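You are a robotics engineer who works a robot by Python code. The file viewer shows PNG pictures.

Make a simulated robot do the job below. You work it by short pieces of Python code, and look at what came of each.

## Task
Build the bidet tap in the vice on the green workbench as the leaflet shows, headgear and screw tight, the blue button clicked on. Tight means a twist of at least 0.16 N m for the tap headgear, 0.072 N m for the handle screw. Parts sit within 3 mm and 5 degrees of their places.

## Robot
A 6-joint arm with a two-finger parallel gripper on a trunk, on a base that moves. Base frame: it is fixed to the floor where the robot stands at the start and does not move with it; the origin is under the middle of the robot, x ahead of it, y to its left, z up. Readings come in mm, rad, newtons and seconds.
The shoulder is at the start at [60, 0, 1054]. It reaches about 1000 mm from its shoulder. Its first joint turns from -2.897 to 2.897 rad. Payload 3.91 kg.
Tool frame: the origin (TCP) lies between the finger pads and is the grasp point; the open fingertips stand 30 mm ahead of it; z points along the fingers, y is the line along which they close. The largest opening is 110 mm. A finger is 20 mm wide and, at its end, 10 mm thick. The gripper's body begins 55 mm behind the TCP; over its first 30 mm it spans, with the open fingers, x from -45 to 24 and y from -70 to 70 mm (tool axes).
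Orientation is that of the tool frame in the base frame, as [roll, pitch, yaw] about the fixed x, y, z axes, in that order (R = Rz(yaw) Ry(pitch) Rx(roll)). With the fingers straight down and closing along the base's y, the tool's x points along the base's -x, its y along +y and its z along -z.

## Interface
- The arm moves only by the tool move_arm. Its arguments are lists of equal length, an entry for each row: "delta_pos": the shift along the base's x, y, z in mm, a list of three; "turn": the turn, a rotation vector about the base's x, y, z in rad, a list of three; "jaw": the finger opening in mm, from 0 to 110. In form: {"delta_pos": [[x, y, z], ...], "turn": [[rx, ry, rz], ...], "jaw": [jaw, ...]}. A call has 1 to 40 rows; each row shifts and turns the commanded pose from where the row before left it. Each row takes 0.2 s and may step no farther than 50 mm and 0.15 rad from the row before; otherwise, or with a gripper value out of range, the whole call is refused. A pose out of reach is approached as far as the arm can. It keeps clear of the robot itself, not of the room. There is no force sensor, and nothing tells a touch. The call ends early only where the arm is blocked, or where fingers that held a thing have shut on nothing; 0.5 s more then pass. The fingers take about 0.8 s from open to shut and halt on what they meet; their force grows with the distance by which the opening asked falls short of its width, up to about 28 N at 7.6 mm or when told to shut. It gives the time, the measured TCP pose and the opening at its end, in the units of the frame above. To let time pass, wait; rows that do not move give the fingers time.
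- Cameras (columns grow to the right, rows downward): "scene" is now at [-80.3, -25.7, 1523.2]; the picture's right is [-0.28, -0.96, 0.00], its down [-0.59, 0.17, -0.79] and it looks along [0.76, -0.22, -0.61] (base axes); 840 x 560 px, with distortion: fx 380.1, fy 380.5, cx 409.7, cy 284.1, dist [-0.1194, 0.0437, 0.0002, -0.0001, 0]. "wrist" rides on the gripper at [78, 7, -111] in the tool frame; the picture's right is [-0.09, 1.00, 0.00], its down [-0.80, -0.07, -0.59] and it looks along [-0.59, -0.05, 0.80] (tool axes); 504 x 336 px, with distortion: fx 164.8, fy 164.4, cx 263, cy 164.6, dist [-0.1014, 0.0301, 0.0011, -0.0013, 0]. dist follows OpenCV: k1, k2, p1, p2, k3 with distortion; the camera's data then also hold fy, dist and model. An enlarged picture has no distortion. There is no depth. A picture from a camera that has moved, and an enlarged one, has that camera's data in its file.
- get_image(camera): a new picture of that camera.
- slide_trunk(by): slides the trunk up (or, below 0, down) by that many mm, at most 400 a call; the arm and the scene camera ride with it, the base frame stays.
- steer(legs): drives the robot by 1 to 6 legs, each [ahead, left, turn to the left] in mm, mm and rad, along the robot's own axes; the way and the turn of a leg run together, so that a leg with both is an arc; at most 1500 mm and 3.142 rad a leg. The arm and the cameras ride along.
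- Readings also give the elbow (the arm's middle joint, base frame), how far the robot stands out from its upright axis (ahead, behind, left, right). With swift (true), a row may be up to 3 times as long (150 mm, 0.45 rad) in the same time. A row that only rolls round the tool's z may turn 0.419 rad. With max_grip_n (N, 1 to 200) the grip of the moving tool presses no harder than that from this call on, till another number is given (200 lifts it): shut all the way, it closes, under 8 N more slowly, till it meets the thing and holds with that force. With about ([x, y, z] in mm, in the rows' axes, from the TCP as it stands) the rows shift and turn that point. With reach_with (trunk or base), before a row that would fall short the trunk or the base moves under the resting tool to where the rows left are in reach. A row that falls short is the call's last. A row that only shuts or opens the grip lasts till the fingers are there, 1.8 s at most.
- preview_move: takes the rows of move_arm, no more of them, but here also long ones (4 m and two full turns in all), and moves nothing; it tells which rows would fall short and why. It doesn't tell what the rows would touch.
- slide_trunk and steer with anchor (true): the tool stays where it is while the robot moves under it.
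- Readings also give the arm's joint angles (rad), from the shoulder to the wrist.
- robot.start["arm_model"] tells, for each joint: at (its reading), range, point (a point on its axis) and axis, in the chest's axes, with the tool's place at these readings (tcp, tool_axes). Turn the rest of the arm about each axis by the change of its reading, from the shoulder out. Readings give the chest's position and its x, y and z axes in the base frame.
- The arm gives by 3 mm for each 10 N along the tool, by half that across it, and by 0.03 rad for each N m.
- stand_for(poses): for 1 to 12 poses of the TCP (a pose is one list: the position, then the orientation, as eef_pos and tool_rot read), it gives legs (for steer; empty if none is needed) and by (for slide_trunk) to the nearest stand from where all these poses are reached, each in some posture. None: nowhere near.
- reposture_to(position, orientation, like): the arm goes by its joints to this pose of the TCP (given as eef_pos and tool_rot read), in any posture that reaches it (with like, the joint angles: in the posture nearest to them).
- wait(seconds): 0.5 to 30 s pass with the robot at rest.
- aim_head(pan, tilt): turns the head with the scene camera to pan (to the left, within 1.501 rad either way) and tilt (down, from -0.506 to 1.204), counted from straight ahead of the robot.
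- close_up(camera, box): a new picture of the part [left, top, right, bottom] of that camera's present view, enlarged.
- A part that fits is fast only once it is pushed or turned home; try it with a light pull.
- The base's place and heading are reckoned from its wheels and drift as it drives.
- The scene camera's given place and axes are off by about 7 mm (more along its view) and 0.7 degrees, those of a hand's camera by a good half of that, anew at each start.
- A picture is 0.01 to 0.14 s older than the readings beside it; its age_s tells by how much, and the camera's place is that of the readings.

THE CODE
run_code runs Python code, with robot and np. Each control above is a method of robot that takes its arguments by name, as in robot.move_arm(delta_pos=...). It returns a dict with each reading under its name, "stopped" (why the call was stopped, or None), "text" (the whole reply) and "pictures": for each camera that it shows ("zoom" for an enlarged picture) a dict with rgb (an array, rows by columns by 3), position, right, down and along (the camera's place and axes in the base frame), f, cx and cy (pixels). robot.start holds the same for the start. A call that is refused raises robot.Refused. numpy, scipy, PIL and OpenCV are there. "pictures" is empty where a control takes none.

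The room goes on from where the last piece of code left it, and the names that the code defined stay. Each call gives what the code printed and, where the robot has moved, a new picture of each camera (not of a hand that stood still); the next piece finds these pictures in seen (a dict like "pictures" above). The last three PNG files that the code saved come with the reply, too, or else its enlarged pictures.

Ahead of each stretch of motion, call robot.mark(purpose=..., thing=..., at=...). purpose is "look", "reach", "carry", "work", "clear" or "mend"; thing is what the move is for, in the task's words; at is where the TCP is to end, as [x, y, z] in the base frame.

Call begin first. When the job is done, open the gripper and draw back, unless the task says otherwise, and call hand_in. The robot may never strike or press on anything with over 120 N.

Request:
begin()

```text
The code runs in /workdir/runs/start0.
time_s: 0.0
eef_pos: [434.5, 54.5, 1231.8]
tool_rot: [-3.141, 0.001, 3.14]
finger_gap: 109.9
joint angles: [-0.318, 0.145, 0.0, 1.426, 0.0, 1.569, 0.319]
elbow: [73.4, 4.2, 1487.7]
trunk travel left (down, up): [-469.0, 71.0]
robot x, y, heading: [1.6, -0.7, -0.001]
stands out: [481.0, 280.0, 280.0, 280.0]
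chest position: [0.4, 1.1, 1053.7]
chest axes: [[1.0, 0.0, -0.0004], [0.0, 1.0, -0.0002], [0.0004, 0.0002, 1.0]]
head pan, tilt: [-0.284, 0.661]
at 0 s; pictures: scene, wrist
```

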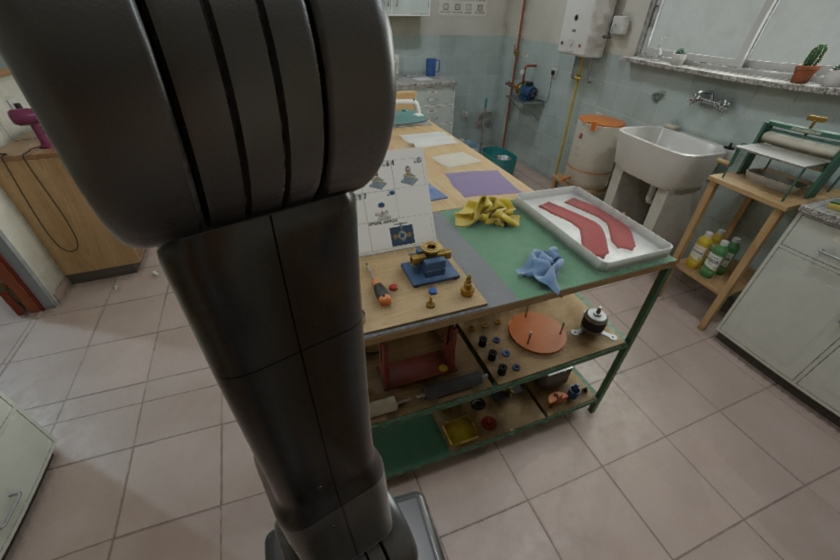

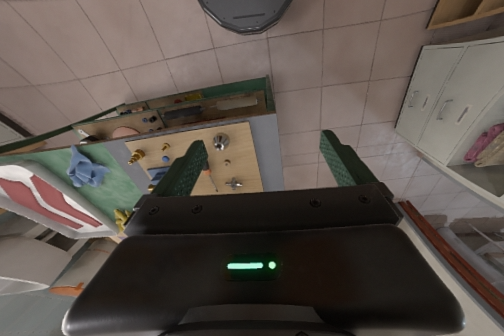

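```python
from PIL import Image
import pprint
s=robot.start
for k,v in s.items():
    if k!='pictures': print(k, v)
for k,p in s['pictures'].items():
    print(k,{a:b for a,b in p.items() if a!='rgb'})
r=robot.close_up(camera='scene',box=[340,140,460,260]); 
print(r['text'])
r=robot.close_up(camera='scene',box=[350,225,500,335]); 
r=robot.close_up(camera='wrist',box=[115,110,275,210]); 
print(r['text'])
print({a:b for a,b in r['pictures']['zoom'].items() if a!='rgb'}, r['pictures']['zoom']['rgb'].shape)
```

```text
stopped None
text time_s: 0.0
eef_pos: [434.5, 54.5, 1231.8]
tool_rot: [-3.141, 0.001, 3.14]
finger_gap: 109.9
joint angles: [-0.318, 0.145, 0.0, 1.426, 0.0, 1.569, 0.319]
elbow: [73.4, 4.2, 1487.7]
trunk travel left (down, up): [-469.0, 71.0]
robot x, y, heading: [1.6, -0.7, -0.001]
stands out: [481.0, 280.0, 280.0, 280.0]
chest position: [0.4, 1.1, 1053.7]
chest axes: [[1.0, 0.0, -0.0004], [0.0, 1.0, -0.0002], [0.0004, 0.0002, 1.0]]
head pan, tilt: [-0.284, 0.661]
time_s 0.0
eef_pos [434.5, 54.5, 1231.8]
tool_rot [-3.141, 0.001, 3.14]
finger_gap 109.9
joint angles [-0.318, 0.145, 0.0, 1.426, 0.0, 1.569, 0.319]
elbow [73.4, 4.2, 1487.7]
trunk travel left (down, up) [-469.0, 71.0]
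robot x, y, heading [1.6, -0.7, -0.001]
stands out [481.0, 280.0, 280.0, 280.0]
chest position [0.4, 1.1, 1053.7]
chest axes [[1.0, 0.0, -0.0004], [0.0, 1.0, -0.0002], [0.0004, 0.0002, 1.0]]
head pan, tilt [-0.284, 0.661]
arm_model {'at': [-0.31852, 0.14556, 0.0, 1.42663, 0.0, 1.5694, 0.31852], 'range': [[-2.86234, 2.86234], [-1.46608, 2.05949], [0.0, 0.0], [0.03491, 2.6529], [-2.86234, 2.86234], [-2.00713, 2.00713], [-3.00197, 3.00197]], 'point': [[59.7, -0.2, -179.9], [59.6, -0.2, 0.1], [77.3, 5.6, 127.8], [71.7, 3.7, 432.9], [181.0, 39.8, 382.7], [433.9, 54.6, 382.5], [433.9, 54.7, 312.5]], 'axis': [[0.0004, 0.0002, -1.0], [-0.3131, 0.9497, 0.0001], [0.0, 0.0, 0.0], [-0.3131, 0.9497, 0.0001], [0.9497, 0.3131, -0.0009], [-0.3131, 0.9497, 0.0], [0.0004, 0.0001, -1.0]], 'slides': [False, False, False, False, False, False, False], 'tcp': [434.0, 54.7, 177.5], 'tool_axes': [[-1.0, 0.0, -0.0004], [0.0, 1.0, 0.0001], [0.0004, 0.0001, -1.0]]}
scene {'position': array([ -80.3,  -25.7, 1523.2]), 'right': array([-2.805e-01, -9.599e-01,  3.000e-04]), 'down': array([-0.5893,  0.172 , -0.7894]), 'along': array([ 0.7576, -0.2215, -0.6139]), 'f': 380.1, 'cx': 409.7, 'cy': 284.1, 'fy': 380.5, 'dist': array([-1.194e-01,  4.370e-02,  2.000e-04, -1.000e-04,  0.000e+00]), 'model': 'radial', 'age_s': 0.051}
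wrist {'position': array([ 357.2,   61.6, 1343.6]), 'right': array([ 0.0888,  0.996 , -0.0019]), 'down': array([ 0.801 , -0.0703,  0.5946]), 'along': array([ 0.592 , -0.0543, -0.8041]), 'f': 164.8, 'cx': 263.0, 'cy': 164.6, 'fy': 164.4, 'dist': array([-0.1014,  0.0301,  0.0011, -0.0013,  0.    ]), 'model': 'radial', 'age_s': 0.036}
4.59 times; it has an f, cx and cy of its own
2.94 times; it has an f, cx and cy of its own
{'position': array([ 357.2,   61.6, 1343.6]), 'right': array([ 0.0888,  0.996 , -0.0019]), 'down': array([ 0.801 , -0.0703,  0.5946]), 'along': array([ 0.592 , -0.0543, -0.8041]), 'f': 484.6, 'cx': 468.1, 'cy': 181.2, 'age_s': 0.036} (332, 504, 3)
at 0 s; pictures: 002_zoom.png, 003_zoom.png, 004_zoom.png
```

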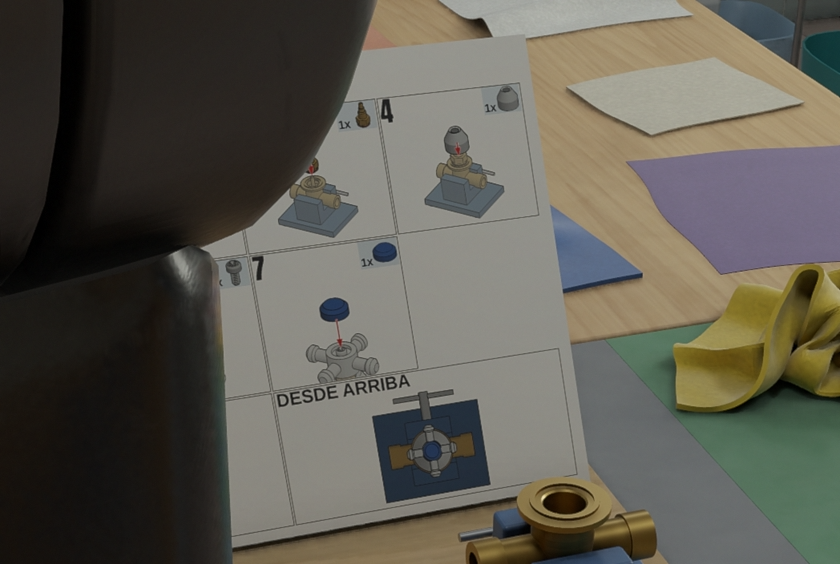

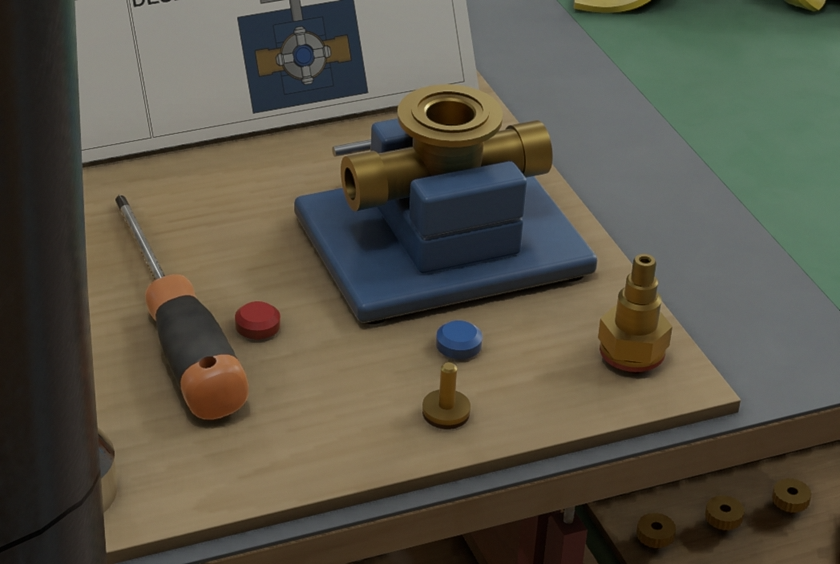

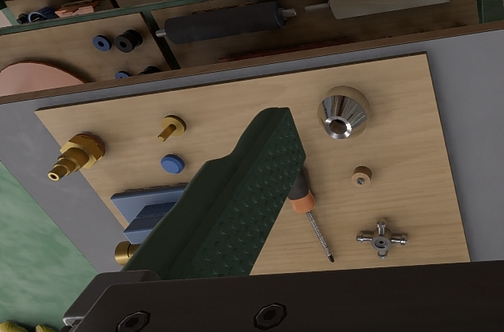

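```python
import cv2, json
from scipy.spatial.transform import Rotation as Rot
np.set_printoptions(precision=3,suppress=True)
def ray(p,u,v):
    if 'dist' in p and p.get('dist') is not None:
        K=np.array([[p['f'],0,p['cx']],[0,p.get('fy',p['f']),p['cy']],[0,0,1]])
        x,y=cv2.undistortPointsIter(np.array([[[u,v]]],float),K,np.array(p['dist'],float),None,None,(3,100,1e-9))[0,0]
    else:
        x=(u-p['cx'])/p['f']; y=(v-p['cy'])/p['f']
    d=np.array(p['right'])*x+np.array(p['down'])*y+np.array(p['along'])
    return np.array(p['position'],float), d/np.linalg.norm(d)
def proj(p,X):
    X=np.atleast_2d(np.array(X,float))-np.array(p['position'])
    c=np.stack([X@np.array(p['right']),X@np.array(p['down']),X@np.array(p['along'])],1)
    K=np.array([[p['f'],0,p['cx']],[0,p.get('fy',p['f']),p['cy']],[0,0,1]])
    d=np.array(p['dist'],float) if p.get('dist') is not None else np.zeros(5)
    o=cv2.projectPoints(c,np.zeros(3),np.zeros(3),K,d)[0][:,0]
    return o[0] if len(o)==1 else o
def tri(*rs):
    A=np.zeros((3,3));b=np.zeros(3)
    for o,d in rs:
        M=np.eye(3)-np.outer(d,d);A+=M;b+=M@o
    X=np.linalg.solve(A,b)
    return X,[round(float(np.linalg.norm(np.cross(X-o,d))),2) for o,d in rs]
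def onz(p,u,v,z):
    o,d=ray(p,u,v); return o+d*(z-o[2])/d[2]
def zoom(cam,box):
    return robot.close_up(camera=cam,box=[float(b) for b in box])['pictures']['zoom']
zs=zoom('scene',[350,225,500,335]); zw=zoom('wrist',[115,110,275,210])
for n,a,b in [('blue',(459,333),(172,164)),('jumper top',(449,367),(162,136)),('headgear top',(644,260),(53,177)),('driver tip',(121,198),(332,260)),('board corner',(739,402),(35,111))]:
    print(n,tri(ray(zs,*a),ray(zw,*b)))
a=zoom('wrist',[190,120,274,176]); a=zoom('wrist',[190,155,274,211]);a=zoom('scene',[390,235,490,315])
```

```text
blue (array([ 630.289, -293.003,  909.143]), [5.55, 5.55])
jumper top (array([ 583.633, -271.013,  929.611]), [5.31, 5.31])
headgear top (array([ 605.171, -379.211,  956.14 ]), [4.24, 4.24])
driver tip (array([ 780.503, -150.378,  920.028]), [5.19, 5.19])
board corner (array([ 561.419, -418.015,  892.123]), [3.71, 3.71])
at 0 s; pictures: 007_zoom.png, 008_zoom.png, 009_zoom.png
```

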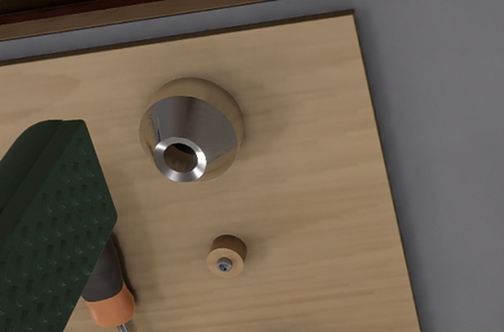

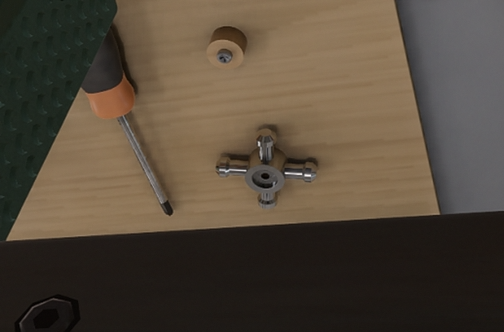

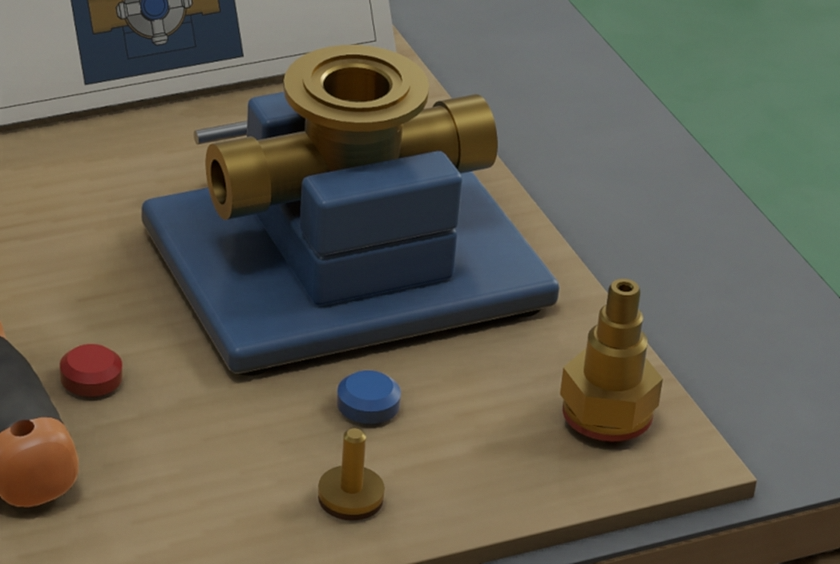

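```python
obs0={'scene':zs,'wrist':zw}
W0=[zoom('wrist',b) for b in ([115,120,199,176],[190,120,274,176],[190,155,274,211])]
S0=[zoom('scene',b) for b in ([355,230,495,323],)]
robot.mark(purpose='look',thing='leaflet',at=[434.5,54.5,1231.8])
r=robot.aim_head(pan=-0.95,tilt=0.6)
print(r['text'])
print({a:b for a,b in r['pictures']['scene'].items() if a!='rgb'})
```

```text
time_s: 1.4
eef_pos: [434.5, 54.5, 1231.8]
tool_rot: [-3.141, 0.001, 3.14]
finger_gap: 109.9
joint angles: [-0.318, 0.145, 0.0, 1.426, 0.0, 1.569, 0.319]
elbow: [73.4, 4.2, 1487.7]
trunk travel left (down, up): [-469.0, 71.0]
robot x, y, heading: [1.6, -0.7, -0.001]
stands out: [481.0, 280.0, 280.0, 280.0]
chest position: [0.4, 1.1, 1053.7]
chest axes: [[1.0, 0.0, -0.0003], [0.0, 1.0, -0.0002], [0.0003, 0.0002, 1.0]]
head pan, tilt: [-0.948, 0.599]
Traceback (most recent call last):
  File "code3", line 8, in <module>
    print({a:b for a,b in r['pictures']['scene'].items() if a!='rgb'})
                          ~~~~~~~~~~~~~^^^^^^^^^
KeyError: 'scene'
at 1 s; pictures: scene, wrist, 011_zoom.png, 012_zoom.png, 013_zoom.png
```

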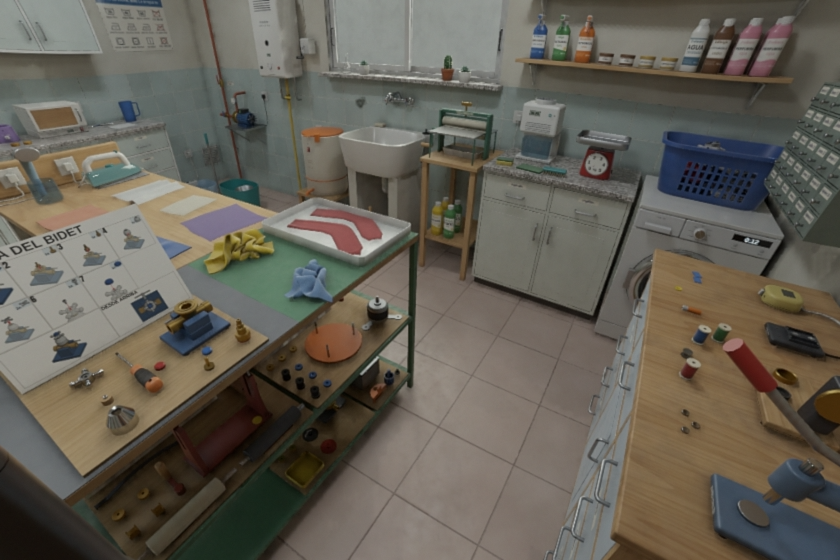

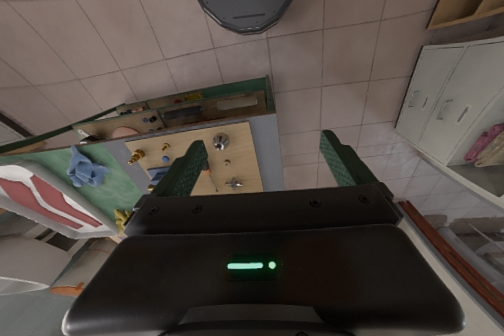

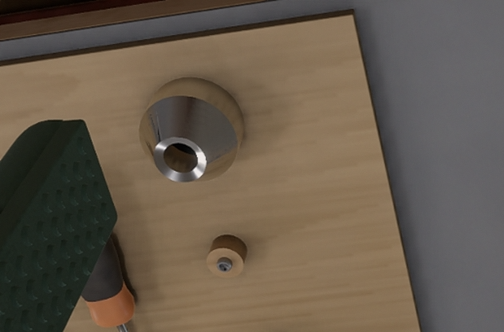

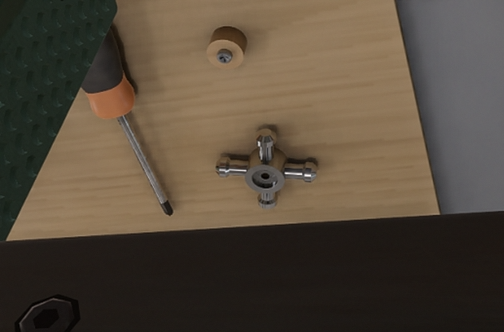

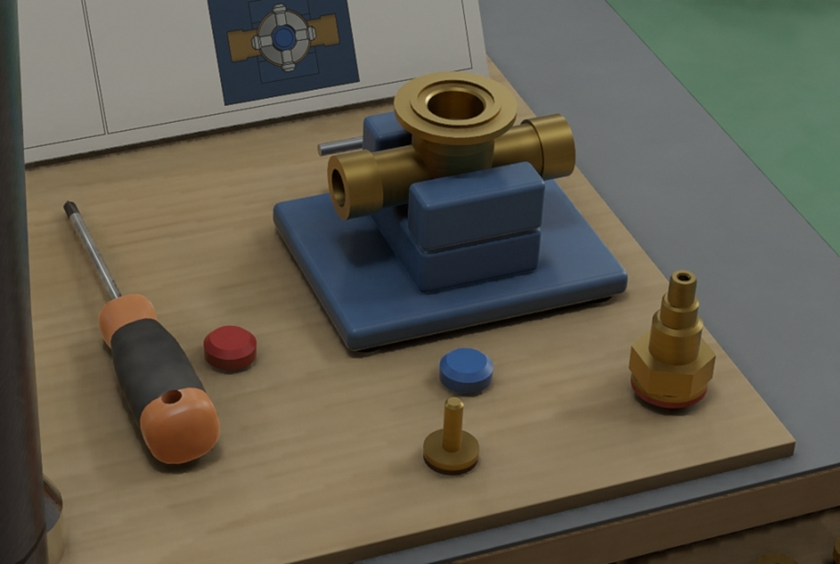

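```python
def meta(p): return {a:b for a,b in p.items() if a!='rgb'}
print(meta(seen['scene']))
S1full=seen['scene']
S1=[zoom('scene',b) for b in ([140,285,280,378],[55,345,195,438])]
r=robot.aim_head(pan=-0.72,tilt=0.6)
p=robot.get_image(camera='scene')['pictures']['scene']; print(meta(p))
```

```text
{'position': array([-113.9,  -77. , 1529.1]), 'right': array([-0.812, -0.583,  0.   ]), 'down': array([-0.329,  0.458, -0.826]), 'along': array([ 0.481, -0.671, -0.564]), 'f': 380.1, 'cx': 409.7, 'cy': 284.1, 'fy': 380.5, 'dist': array([-0.119,  0.044,  0.   , -0.   ,  0.   ]), 'model': 'radial', 'age_s': 0.032}
{'position': array([ -98. ,  -62.6, 1529.1]), 'right': array([-0.661, -0.751,  0.   ]), 'down': array([-0.423,  0.372, -0.826]), 'along': array([ 0.62 , -0.546, -0.564]), 'f': 380.1, 'cx': 409.7, 'cy': 284.1, 'fy': 380.5, 'dist': array([-0.119,  0.044,  0.   , -0.   ,  0.   ]), 'model': 'radial', 'age_s': 0.054}
at 3 s; pictures: scene, wrist, 016_zoom.png, 017_zoom.png
```

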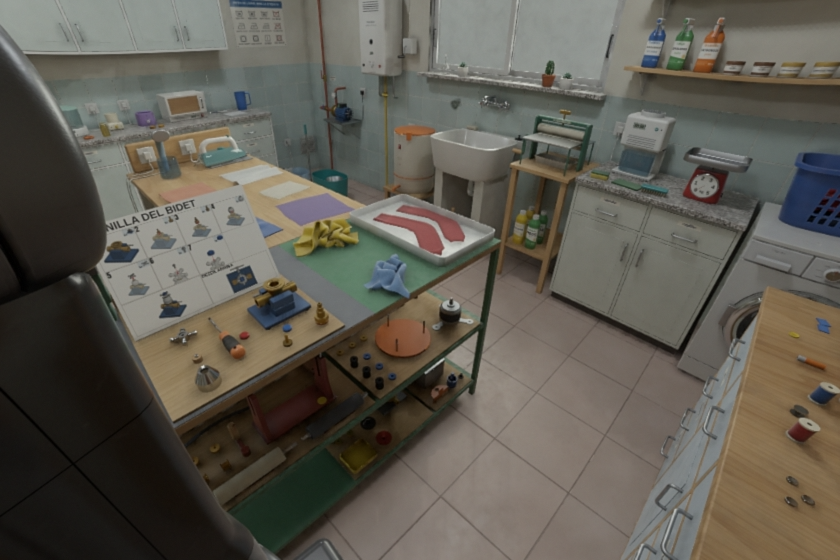

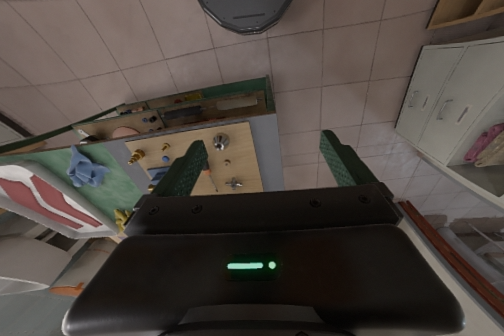

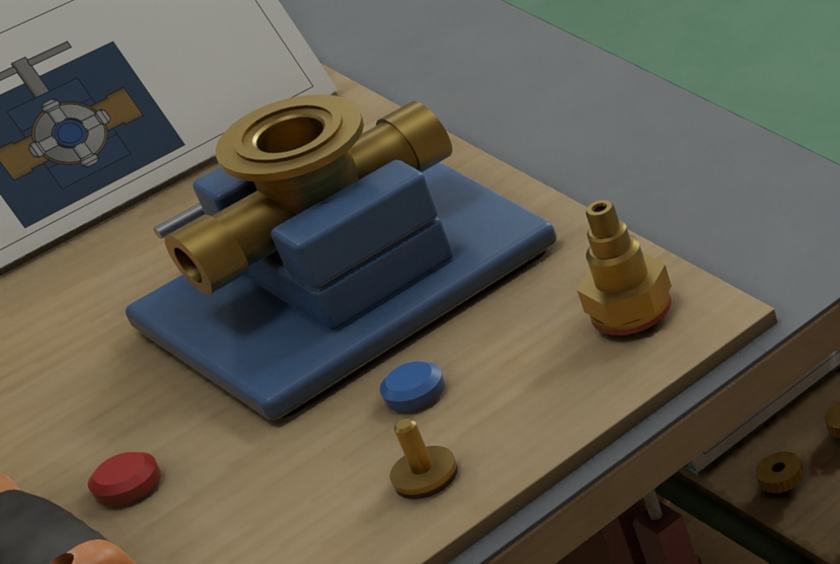

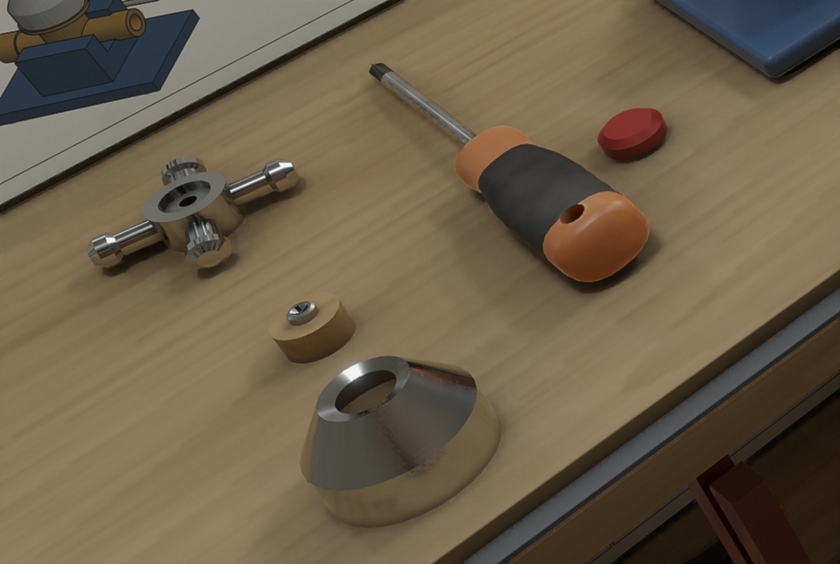

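```python
L=[zoom('scene',b) for b in ([85,170,295,345],[90,195,220,282],[100,250,230,337])]
```

```text
at 3 s; pictures: 021_zoom.png, 022_zoom.png, 023_zoom.png
```

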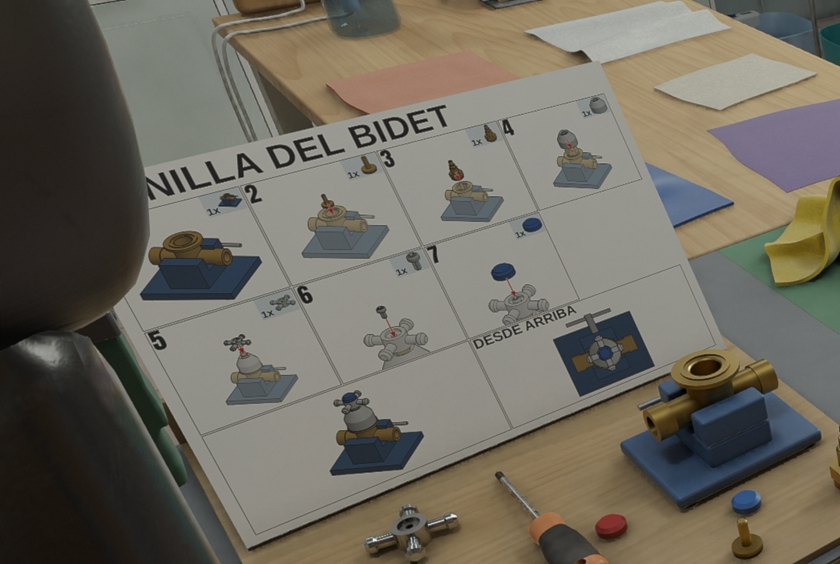

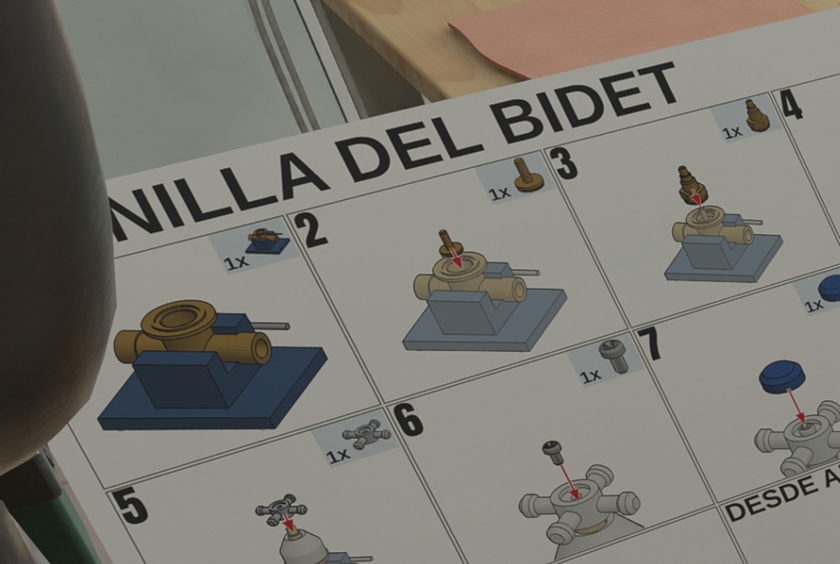

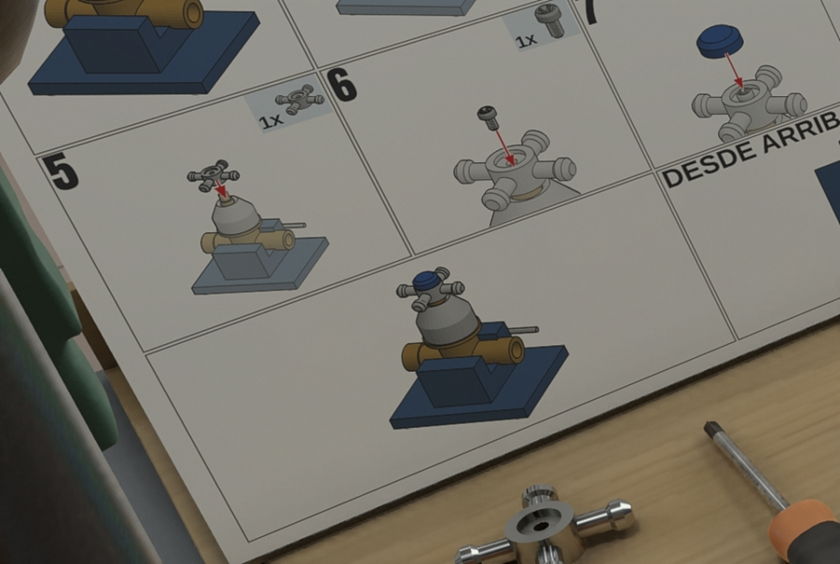

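```python
L2=zoom('scene',[165,215,295,302])
S2=[zoom('scene',b) for b in ([220,268,350,355],[150,310,280,397])]
```

```text
at 3 s; pictures: 024_zoom.png, 025_zoom.png, 026_zoom.png
```

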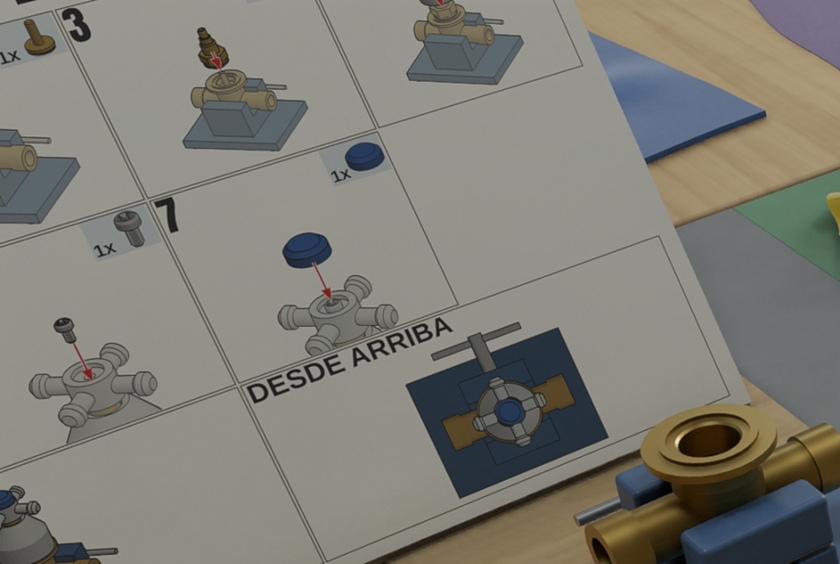

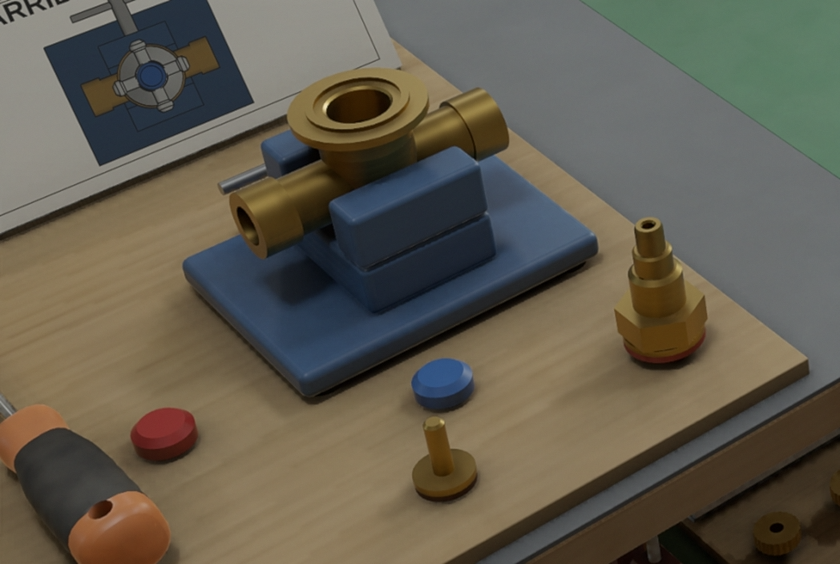

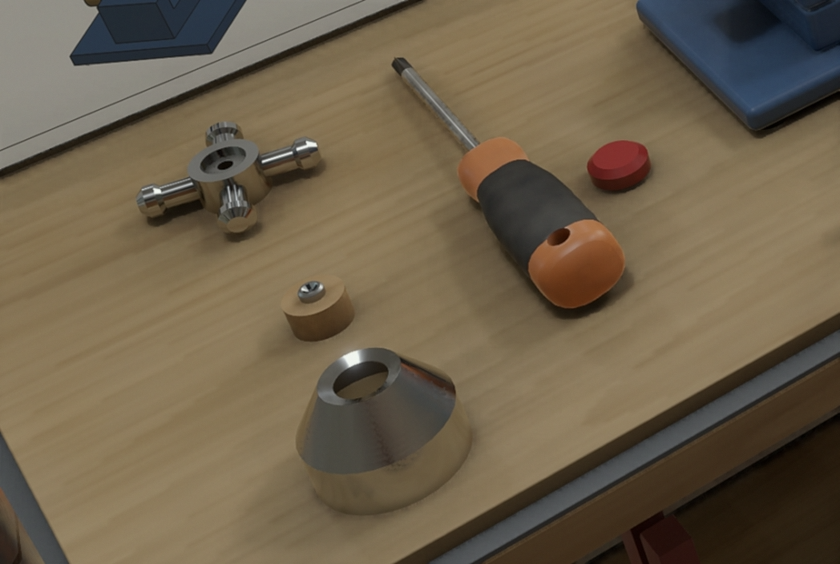

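```python
A,B=S2
for n,rs in [('blue',[(A,442,376),(zw,172,164)]),('jumper top',[(A,434,423),(zw,162,136)]),('hg top',[(A,648,225),(zw,53,177)]),
 ('tip',[(B,396,61),(W0[2],170,214)]),('screw',[(B,311,288),(W0[2],224,57)]),('handle',[(B,223,158),(W0[2],265,179)]),('cover top',[(B,359,376),(W0[1],180,159)]),('corner',[(A,807,361),(zw,35,111)])]:
    print(n,tri(*[ray(*q) for q in rs]))
for n,q in [('vice c1',(A,184,268,909)),('vice c2',(A,307,385,909)),('vice c3',(A,598,240,909)),('bore',(A,358,103,965)),('bore',(A,358,103,975)),('flangeL',(A,289,119,965)),('flangeR',(A,428,94,965)),('drv butt',(B,585,275,913)),('drv tip',(B,396,61,913))]:
    print(n,onz(*q))
print(onz(L[0],247,549,898),onz(L[0],728,347,898))
```

```text
blue (array([ 634.494, -298.354,  907.215]), [8.96, 8.96])
jumper top (array([ 587.044, -275.739,  928.276]), [8.6, 8.6])
hg top (array([ 609.153, -385.221,  954.897]), [7.71, 7.71])
tip (array([ 788.339, -153.747,  918.344]), [8.38, 8.38])
screw (array([655.747, -86.113, 931.979]), [6.8, 6.8])
handle (array([743.44 , -80.448, 938.178]), [7.98, 7.98])
cover top (array([576.872, -85.628, 951.577]), [5.88, 5.88])
corner (array([ 564.53 , -423.529,  891.336]), [7.33, 7.33])
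vice c1 [ 781.043 -254.797  909.   ]
vice c2 [ 674.142 -262.316  909.   ]
vice c3 [ 682.088 -396.888  909.   ]
bore [ 764.97  -337.558  965.   ]
bore [ 749.672 -332.684  975.   ]
flangeL [ 772.824 -310.396  965.   ]
flangeR [ 751.635 -363.141  965.   ]
drv butt [ 624.89  -173.648  913.   ]
drv tip [ 808.174 -160.492  913.   ]
[863.094  17.192 898.   ] [ 885.389 -402.731  898.   ]
at 3 s; pictures: none, as the robot has not moved
```

```python
from scipy.optimize import least_squares
AM=robot.start['arm_model']
def fk(q):
    R=np.eye(3);t=np.zeros(3);pts=[]
    for i in range(7):
        ax=np.array(AM['axis'][i],float);p=np.array(AM['point'][i],float)
        pts.append(R@p+t)
        if np.linalg.norm(ax)<.5: continue
        Ri=Rot.from_rotvec(ax/np.linalg.norm(ax)*(q[i]-AM['at'][i])).as_matrix()
        t=t+R@(p-Ri@p);R=R@Ri
    return R@np.array(AM['tcp'])+t, R@np.array(AM['tool_axes']).T, pts
idx=[0,1,3,4,5,6]
def ik(P,R,chest,q0):
    def f(x):
        q=np.zeros(7);q[idx]=x;p,r,_=fk(q)
        return np.r_[p+chest-P,300*Rot.from_matrix(r@R.T).as_rotvec()]
    s=least_squares(f,np.array(q0)[idx]);q=np.zeros(7);q[idx]=s.x
    return q,np.linalg.norm(s.fun)
R0=np.diag([-1.,1,-1])
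def Rz(a): return Rot.from_rotvec([0,0,a]).as_matrix()
def Ry(a): return Rot.from_rotvec([0,a,0]).as_matrix()
def Rx(a): return Rot.from_rotvec([a,0,0]).as_matrix()
def down(yaw): return Rz(yaw)@R0
for ch in ([0,0,1054],[120,-80,1054]):
    ch=np.array(ch,float);print(ch)
    for n,P,R in [('jumper',[587,-275,940],down(0)),('bore',[735,-330,1000],down(0)),('cover',[577,-86,930],down(0)),('drv up',[735,-330,1230],down(0)),('drv grasp',[620,-172,922],Ry(-1.08)@R0),('drv grasp0',[610,-172,914],Ry(-1.57)@R0)]:
        print(n,*ik(np.array(P,float),R,ch,AM['at']))
    q=AM['at']
    for a in np.linspace(2.3,-3.1,10):
        R=Rz(a)@Ry(0.49)@R0
        q,e=ik(np.array([735,-330,1225.]),R,ch,q);print(round(a,2),q,round(e,1))
```

```text
[   0.    0. 1054.]
jumper [ 0.371  0.887  0.     1.196 -0.     1.06  -0.371] 4.266927006580599e-12
bore [ 0.368  1.225  0.     0.323 -0.     1.593 -0.368] 1.7908250331707742e-13
cover [ 0.04   0.78   0.     1.452 -0.     0.911 -0.04 ] 8.710263669489135e-14
drv up [ 0.363  1.209  0.    -0.253 -0.003  2.121 -0.365] 37.02996864734795
drv grasp [ 0.279  0.893  0.     1.871 -0.377 -0.721  0.154] 2.7763594635104146e-13
drv grasp0 [ 0.3    1.151  0.     1.883 -0.302 -1.466  0.032] 1.9211429300139522e-13
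2.3 [ 0.304  0.885  0.     0.48  -0.249  1.354 -2.603] 0.0
1.7 [ 0.256  1.08   0.     0.137 -0.456  1.711 -2.071] 0.0
1.1 [ 0.247  1.245  0.    -0.155 -0.56   2.033 -1.623] 35.3
0.5 [ 0.269  1.258  0.    -0.166 -0.484  2.227 -1.062] 77.6
-0.1 [ 0.323  1.263  0.    -0.215 -0.196  2.407 -0.362] 104.3
-0.7 [ 0.404  1.271  0.    -0.31   0.265  2.482  0.497] 103.3
-1.3 [ 0.479  1.272  0.    -0.366  0.577  2.372  1.241] 76.2
-1.9 [ 0.511  1.257  0.    -0.367  0.62   2.181  1.785] 35.0
-2.5 [ 0.496  1.37   0.    -0.653  0.53   2.136  2.358] 0.0
-3.1 [ 0.429  1.514  0.    -0.986  0.258  2.155  2.864] 0.0
[ 120.  -80. 1054.]
jumper [ 0.301  0.645  0.     1.68  -0.     0.817 -0.301] 2.861732085673684e-13
bore [ 0.316  0.839  0.     1.093 -0.     1.21  -0.315] 4.604691220340558e-13
cover [-0.15   0.584  0.     1.848 -0.     0.71   0.15 ] 3.36853200110536e-13
drv up [ 0.315  0.711  0.     0.66  -0.     1.77  -0.316] 3.011327355852468e-13
drv grasp [ 0.103  0.832  0.     2.236 -0.107 -1.007  0.009] 5.496828329683473e-13
drv grasp0 [ 0.119  1.24   0.     2.231 -0.125 -1.896 -0.041] 2.5692693736739407e-13
2.3 [ 0.228  0.497  0.     1.129 -0.305  1.123 -2.45 ] 0.0
1.7 [ 0.174  0.602  0.     0.999 -0.473  1.404 -1.826] 0.0
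1.1 [ 0.174  0.754  0.     0.75  -0.477  1.769 -1.338] 0.0
0.5 [ 0.218  0.919  0.     0.437 -0.375  2.135 -0.864] 0.0
-0.1 [ 0.287  1.051  0.     0.141 -0.134  2.428 -0.267] 0.0
-0.7 [0.37  1.037 0.    0.107 0.242 2.452 0.481] 0.0
-1.3 [0.446 0.903 0.    0.328 0.453 2.197 1.07 ] 0.0
-1.9 [0.485 0.742 0.    0.604 0.503 1.842 1.541] 0.0
-2.5 [0.467 0.593 0.    0.856 0.437 1.471 2.038] 0.0
-3.1 [0.383 0.491 0.    1.045 0.213 1.162 2.676] 0.0
at 3 s; pictures: none, as the robot has not moved
```

```python
robot.mark(purpose='reach',thing='tap parts on the workbench',at=[555,-26,1232])
r=robot.steer(legs=[[120,-80,0]])
print(r['text']); print(r['pictures'].keys())
last=r
```

```text
time_s: 4.2
eef_pos: [555.7, -25.5, 1229.9]
tool_rot: [-3.141, -0.001, -3.141]
finger_gap: 109.9
joint angles: [-0.319, 0.145, 0.0, 1.426, 0.0, 1.569, 0.319]
elbow: [189.7, -77.9, 1487.6]
trunk travel left (down, up): [-469.0, 71.0]
robot x, y, heading: [120.2, -83.4, -0.002]
stands out: [481.0, 280.0, 280.0, 280.0]
chest position: [121.6, -81.1, 1055.1]
chest axes: [[1.0, 0.0024, -0.0006], [-0.0024, 1.0, -0.0001], [0.0006, 0.0001, 1.0]]
head pan, tilt: [-0.723, 0.599]
dict_keys([])
at 4 s; pictures: scene, wrist
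```

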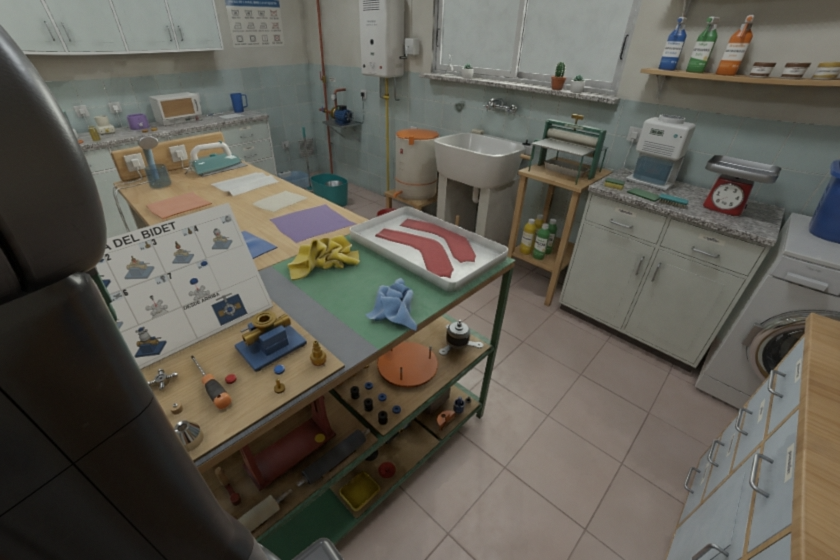

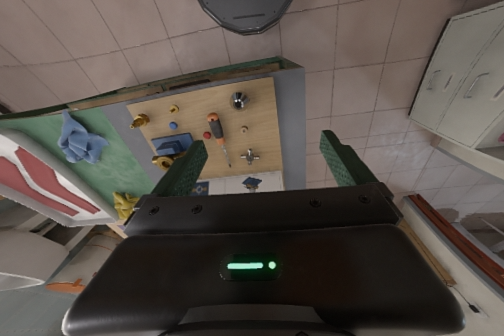

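```python
np.set_printoptions(precision=4,suppress=True)
print(meta(seen['wrist']));print(meta(seen['scene']))
def pose(r): return np.array(r['eef_pos'],float),Rot.from_euler('xyz',r['tool_rot']).as_matrix()
def camR(p): return np.stack([p['right'],p['down'],p['along']],1)
for rr,p in [(robot.start,robot.start['pictures']['wrist']),(last,seen['wrist'])]:
    P,R=pose(rr); print(R.T@(p['position']-P)); print(R.T@camR(p))
import time
t=time.time()
g=robot.get_image(camera='wrist'); print(g['text'], [k for k in g])
W1=[zoom('wrist',b) for b in ([120,95,204,151],[135,120,219,176],[195,80,279,136],[195,115,279,171])]
print(time.time()-t)
def sheet(ps,name='sheet.png',cols=2,scale=1):
    ims=[p['rgb'] if isinstance(p,dict) else p for p in ps]
    ims=[cv2.resize(i,None,fx=scale,fy=scale,interpolation=cv2.INTER_CUBIC) for i in ims]
    h=max(i.shape[0] for i in ims);w=max(i.shape[1] for i in ims)
    rows=-(-len(ims)//cols);o=np.zeros((rows*h,cols*w,3),np.uint8)
    for k,i in enumerate(ims): o[k//cols*h:k//cols*h+i.shape[0],k%cols*w:k%cols*w+i.shape[1]]=i
    Image.fromarray(o).save(name)
sheet(W1)
print([meta(w) for w in W1][0])
```

```text
{'position': array([ 476.8,  -16.9, 1344.5]), 'right': array([ 0.0875,  0.9961, -0.0001]), 'down': array([ 0.8016, -0.0704,  0.5936]), 'along': array([ 0.5913, -0.052 , -0.8048]), 'f': 164.8, 'cx': 263.0, 'cy': 164.6, 'fy': 164.4, 'dist': array([-0.1014,  0.0301,  0.0011, -0.0013,  0.    ]), 'model': 'radial', 'age_s': 0.03}
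{'position': array([  22.5, -143.8, 1529.1]), 'right': array([-0.6589, -0.7522,  0.0005]), 'down': array([-0.4245,  0.3713, -0.8258]), 'along': array([ 0.621 , -0.5443, -0.564 ]), 'f': 380.1, 'cx': 409.7, 'cy': 284.1, 'fy': 380.5, 'dist': array([-0.1194,  0.0437,  0.0002, -0.0001,  0.    ]), 'model': 'radial', 'age_s': 0.046}
[  77.1994    6.9106 -111.8814]
[[-0.0872 -0.8017 -0.5913]
 [ 0.9961 -0.0694 -0.0529]
 [ 0.0014 -0.5938  0.8047]]
[  79.0094    8.5789 -114.5262]
[[-0.0881 -0.801  -0.5921]
 [ 0.996  -0.0712 -0.0519]
 [-0.0006 -0.5944  0.8042]]
taken ['stopped', 'text', 'taken', 'pictures']
1.6239633560180664
{'position': array([ 476.8,  -16.9, 1344.5]), 'right': array([ 0.0875,  0.9961, -0.0001]), 'down': array([ 0.8016, -0.0704,  0.5936]), 'along': array([ 0.5913, -0.052 , -0.8048]), 'f': 880.7, 'cx': 823.1, 'cy': 404.2, 'age_s': 0.03}
at 4 s; pictures: sheet.png
```

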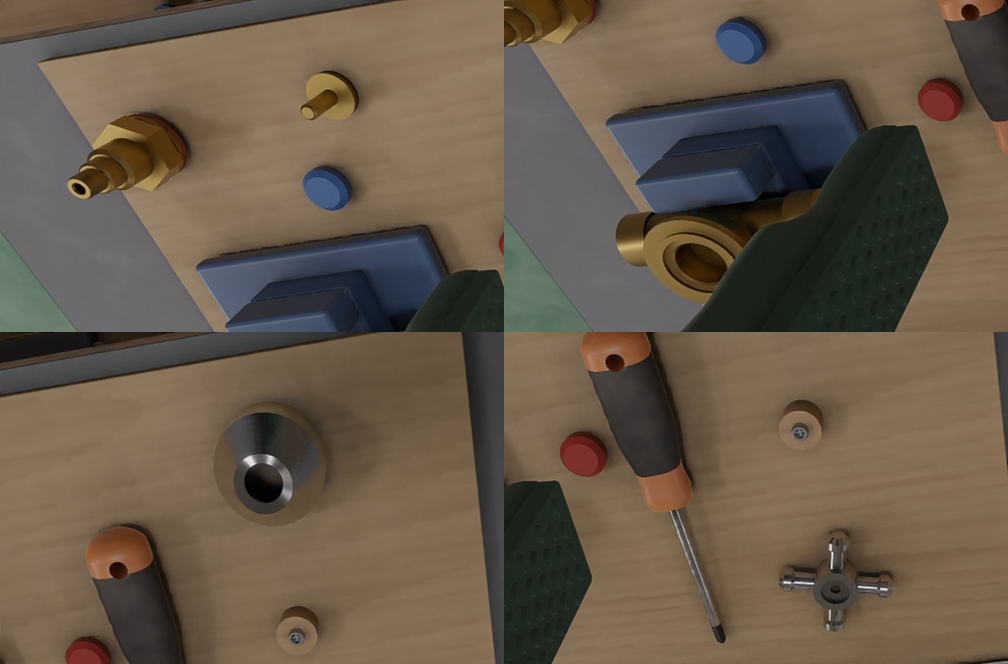

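```python
np.set_printoptions(precision=3,suppress=True)
for n,rs in [('blue',[(W1[0],324,190),(zw,172,164)]),('jumper top',[(W1[0],307,114),(zw,162,136)]),('hg top',[(W1[0],78,188),(zw,53,177)]),
 ('tip',[(W1[3],218,310),(W0[2],170,214)]),('screw',[(W1[3],296,101),(W0[2],224,57)]),('handle',[(W1[3],331,259),(W0[2],265,179)]),('cover top',[(W1[2],263,151),(W0[1],180,159)]),('corner',[(W1[0],38,62),(zw,35,111)])]:
    print(n,tri(*[ray(*q) for q in rs]))
print(onz(W1[1],194,261,975))
print(S2[0]['right'],seen['scene']['right'], S2[0]['position'])
CH=np.array([120.4,-81.0,1054.]);HEAD=0.002
def fkw(r,dz=None):
    p,R,_=fk(r['joint angles'])
    if dz is None: dz=71.0-r['trunk travel left (down, up)'][1]
    return Rz(HEAD)@p+CH+[0,0,dz],Rz(HEAD)@R
cmdP,cmdR=fkw(last); cmdJ=110.
print(cmdP,cmdR)
LOG=[]
def rows_for(wps,step=40,rstep=0.13,ease=True):
    # wps: list of (P,R,jaw); polyline with rounded timing
    Ps=[cmdP]+[np.array(w[0],float) for w in wps];Rs=[cmdR]+[w[1] for w in wps];Js=[cmdJ]+[w[2] for w in wps]
    out=[]
    for i in range(len(wps)):
        d=Ps[i+1]-Ps[i];rv=Rot.from_matrix(Rs[i+1]@Rs[i].T).as_rotvec()
        st=wps[i][3] if len(wps[i])>3 else step
        n=max(1,int(np.ceil(max(np.linalg.norm(d)/st,np.linalg.norm(rv)/rstep)-1e-6)))
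        for k in range(1,n+1):
            s=k/n
            out.append((Ps[i]+d*s,Rot.from_rotvec(rv*s).as_matrix()@Rs[i],Js[i+1]))
    return out
def to_args(rows,P=None,R=None):
    P=cmdP if P is None else P;R=cmdR if R is None else R
    dp=[];tn=[];jw=[]
    for p,r,j in rows:
        dp.append([float(x) for x in p-P]);tn.append([float(x) for x in Rot.from_matrix(r@R.T).as_rotvec()]);jw.append(float(j));P,R=p,r
    return dict(delta_pos=dp,turn=tn,jaw=jw)
def report(r):
    P,R=pose(r);F,FR=fkw(r)
    print('t',r['time_s'],'stop',r['stopped'],'| cmd',cmdP.round(1),'read-cmd',(P-cmdP).round(1),'fk-cmd',(F-cmdP).round(1),'rot fk-cmd',Rot.from_matrix(FR@cmdR.T).as_rotvec().round(3),'rot read-cmd',Rot.from_matrix(R@cmdR.T).as_rotvec().round(3),'gap',r['finger_gap'],'q',r['joint angles'],'trunk',r['trunk travel left (down, up)'][1])
def run(rows,quiet=False,**kw):
    global cmdP,cmdR,cmdJ,last
    for i in range(0,len(rows),40):
        part=rows[i:i+40]
        r=robot.move_arm(**to_args(part),**kw)
        cmdP,cmdR,cmdJ=part[-1];last=r
        LOG.append(dict(cmdP=cmdP.copy(),cmdR=cmdR.copy(),r={k:v for k,v in r.items() if k!='pictures'},cams={k:meta(v) for k,v in r['pictures'].items()}))
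        if r['stopped']:
            print('STOPPED',r['text']);break
    if not quiet: report(r)
    return r
def go(*wps,step=40,rstep=0.13,**kw):
    return run(rows_for(list(wps),step,rstep),**kw)
SN={}
def snap(name,boxes=None):
    # wrist mosaic
    if boxes is None: boxes=[[x,y,x+168,y+112] for y in (0,100) for x in (20,168,316)]
    SN[name]=dict(tiles=[zoom('wrist',b) for b in boxes],full=robot.get_image(camera='wrist')['pictures']['wrist'],r={k:v for k,v in last.items() if k!='pictures'},cmdP=cmdP.copy(),cmdR=cmdR.copy())
    return SN[name]
s=snap('s1'); s['tiles']+=W1
```

```text
blue (array([ 649.569, -316.585,  870.899]), [0.61, 0.61])
jumper top (array([ 602.597, -297.508,  887.314]), [0.67, 0.67])
hg top (array([ 614.327, -395.165,  935.849]), [0.85, 0.85])
tip (array([ 821.424, -165.173,  876.761]), [1.43, 1.43])
screw (array([681.484, -93.186, 889.749]), [1.42, 1.42])
handle (array([779.269, -87.719, 892.513]), [1.12, 1.12])
cover top (array([592.975, -91.894, 916.324]), [1.02, 1.02])
corner (array([ 569.338, -437.035,  868.656]), [0.6, 0.6])
[ 721.91  -318.977  975.   ]
[-0.661 -0.751  0.   ] [-0.659 -0.752  0.001] [ -98.   -62.6 1529.1]
[ 554.399  -25.207 1231.936] [[-1.    -0.002  0.002]
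 [-0.002  1.     0.001]
 [-0.002  0.001 -1.   ]]
at 4 s; pictures: 037_zoom.png, 038_zoom.png, 039_zoom.png
```

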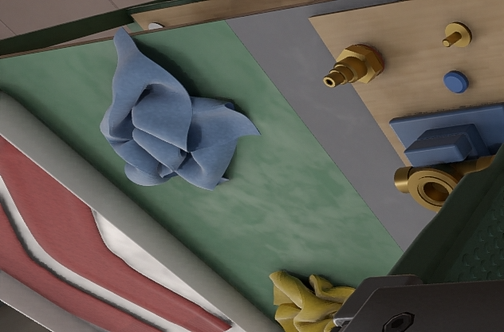

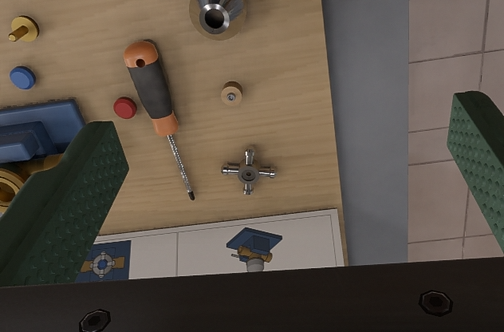

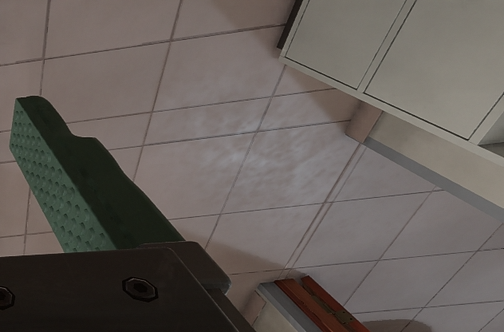

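```python
F110=[zoom('wrist',b) for b in ([145,130,229,186],[300,120,384,176])]
sheet(F110,cols=1,scale=2)
```

```text
at 4 s; pictures: sheet.png
```

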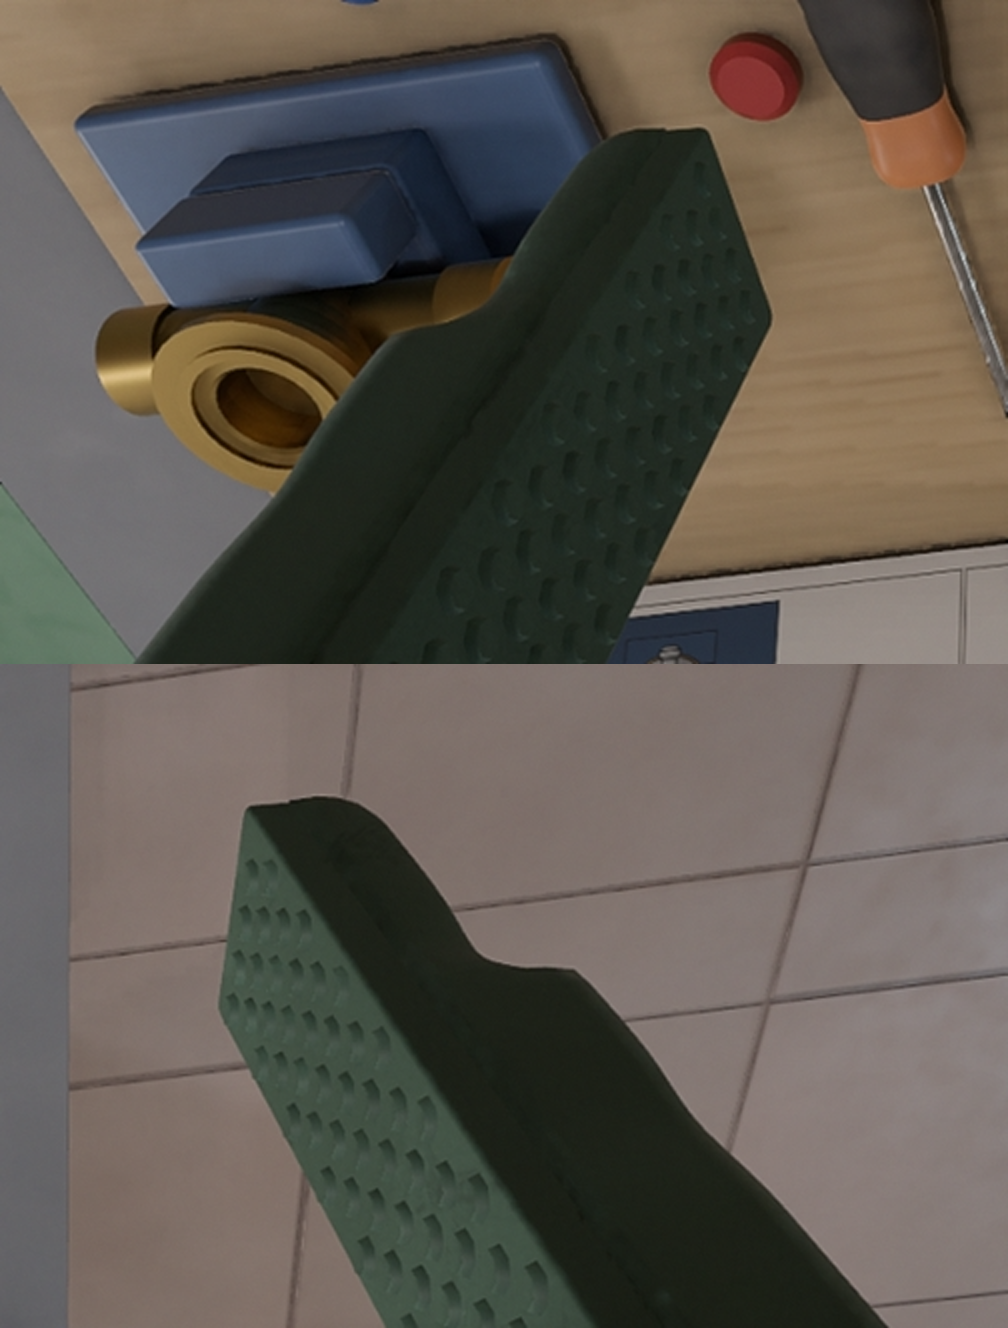

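```python
Rc0=np.array([[-0.0877,-0.8014,-0.5917],[0.996,-0.0703,-0.0524],[0.0004,-0.5941,0.8045]]);u_,_,v_=np.linalg.svd(Rc0);Rc0=u_@v_
tc0=np.array([78,7,-111.5])
def nrm(p,u,v,sc=1):
    u=(u+.5)/sc-.5;v=(v+.5)/sc-.5
    return np.array([(u-p['cx'])/p['f'],(v-p['cy'])/p['f']])
FO=[(nrm(F110[0],708,128,2),1,-55),(nrm(F110[0],773,318,2),-1,-55),(nrm(F110[1],246,142,2),1,55),(nrm(F110[1],219,345,2),-1,55)]
FL=[(nrm(F110[0],616,663,2),-1,-55),(nrm(F110[1],385,663,2),-1,55),(nrm(F110[1],588,663,2),1,55)]
def f(x,lines=True):
    t=tc0+x[:3];R=Rot.from_rotvec(x[3:6]).as_matrix()@Rc0;o=[]
    for n,sx,y in FO:
        c=R.T@(np.array([sx*x[6],y,30])-t);o+=list((c[:2]/c[2]-n)*900)
    if lines:
      for n,sx,y in FL:
        d=R@np.r_[n,1];nn=np.cross(np.array([sx*x[6],y,30])-t,[0,0,1]);o.append(900*d@nn/np.linalg.norm(nn))
    return np.r_[o,x[:3]/4,x[3:6]/0.006]
for l in (False,True):
    s=least_squares(f,[0,0,0,0,0,0,10],args=(l,));print(s.x,s.fun)
robot.mark(purpose='reach',thing='jumper',at=[600,-293,1015])
r=go(([590,-190,1100],down(0),40))
s=snap('s2'); sheet(s['tiles'],cols=3)
```

```text
[-1.992  0.651  4.658 -0.     0.     0.     9.484] [-0.104 -0.226  0.194  0.206  0.043  0.259 -0.117 -0.257 -0.498  0.163
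  1.165 -0.019  0.082  0.059]
[-0.051  0.865  5.5    0.001 -0.013  0.001  9.571] [ 0.161  0.146  1.145  0.48  -0.119  0.398 -0.674 -0.031  1.13   0.081
 -0.641 -0.013  0.216  1.375  0.137 -2.103  0.212]
t 6.5 stop None | cmd [ 590. -190. 1100.] read-cmd [-0.8  1.1 -1.6] fk-cmd [-1.3  0.4  0.4] rot fk-cmd [-0.002 -0.004  0.005] rot read-cmd [-0.003 -0.004  0.004] gap 39.9 q [0.106, 0.34, 0.0, 1.583, -0.002, 1.215, -0.108] trunk 71.0
at 6 s; pictures: scene, wrist, sheet.png
```

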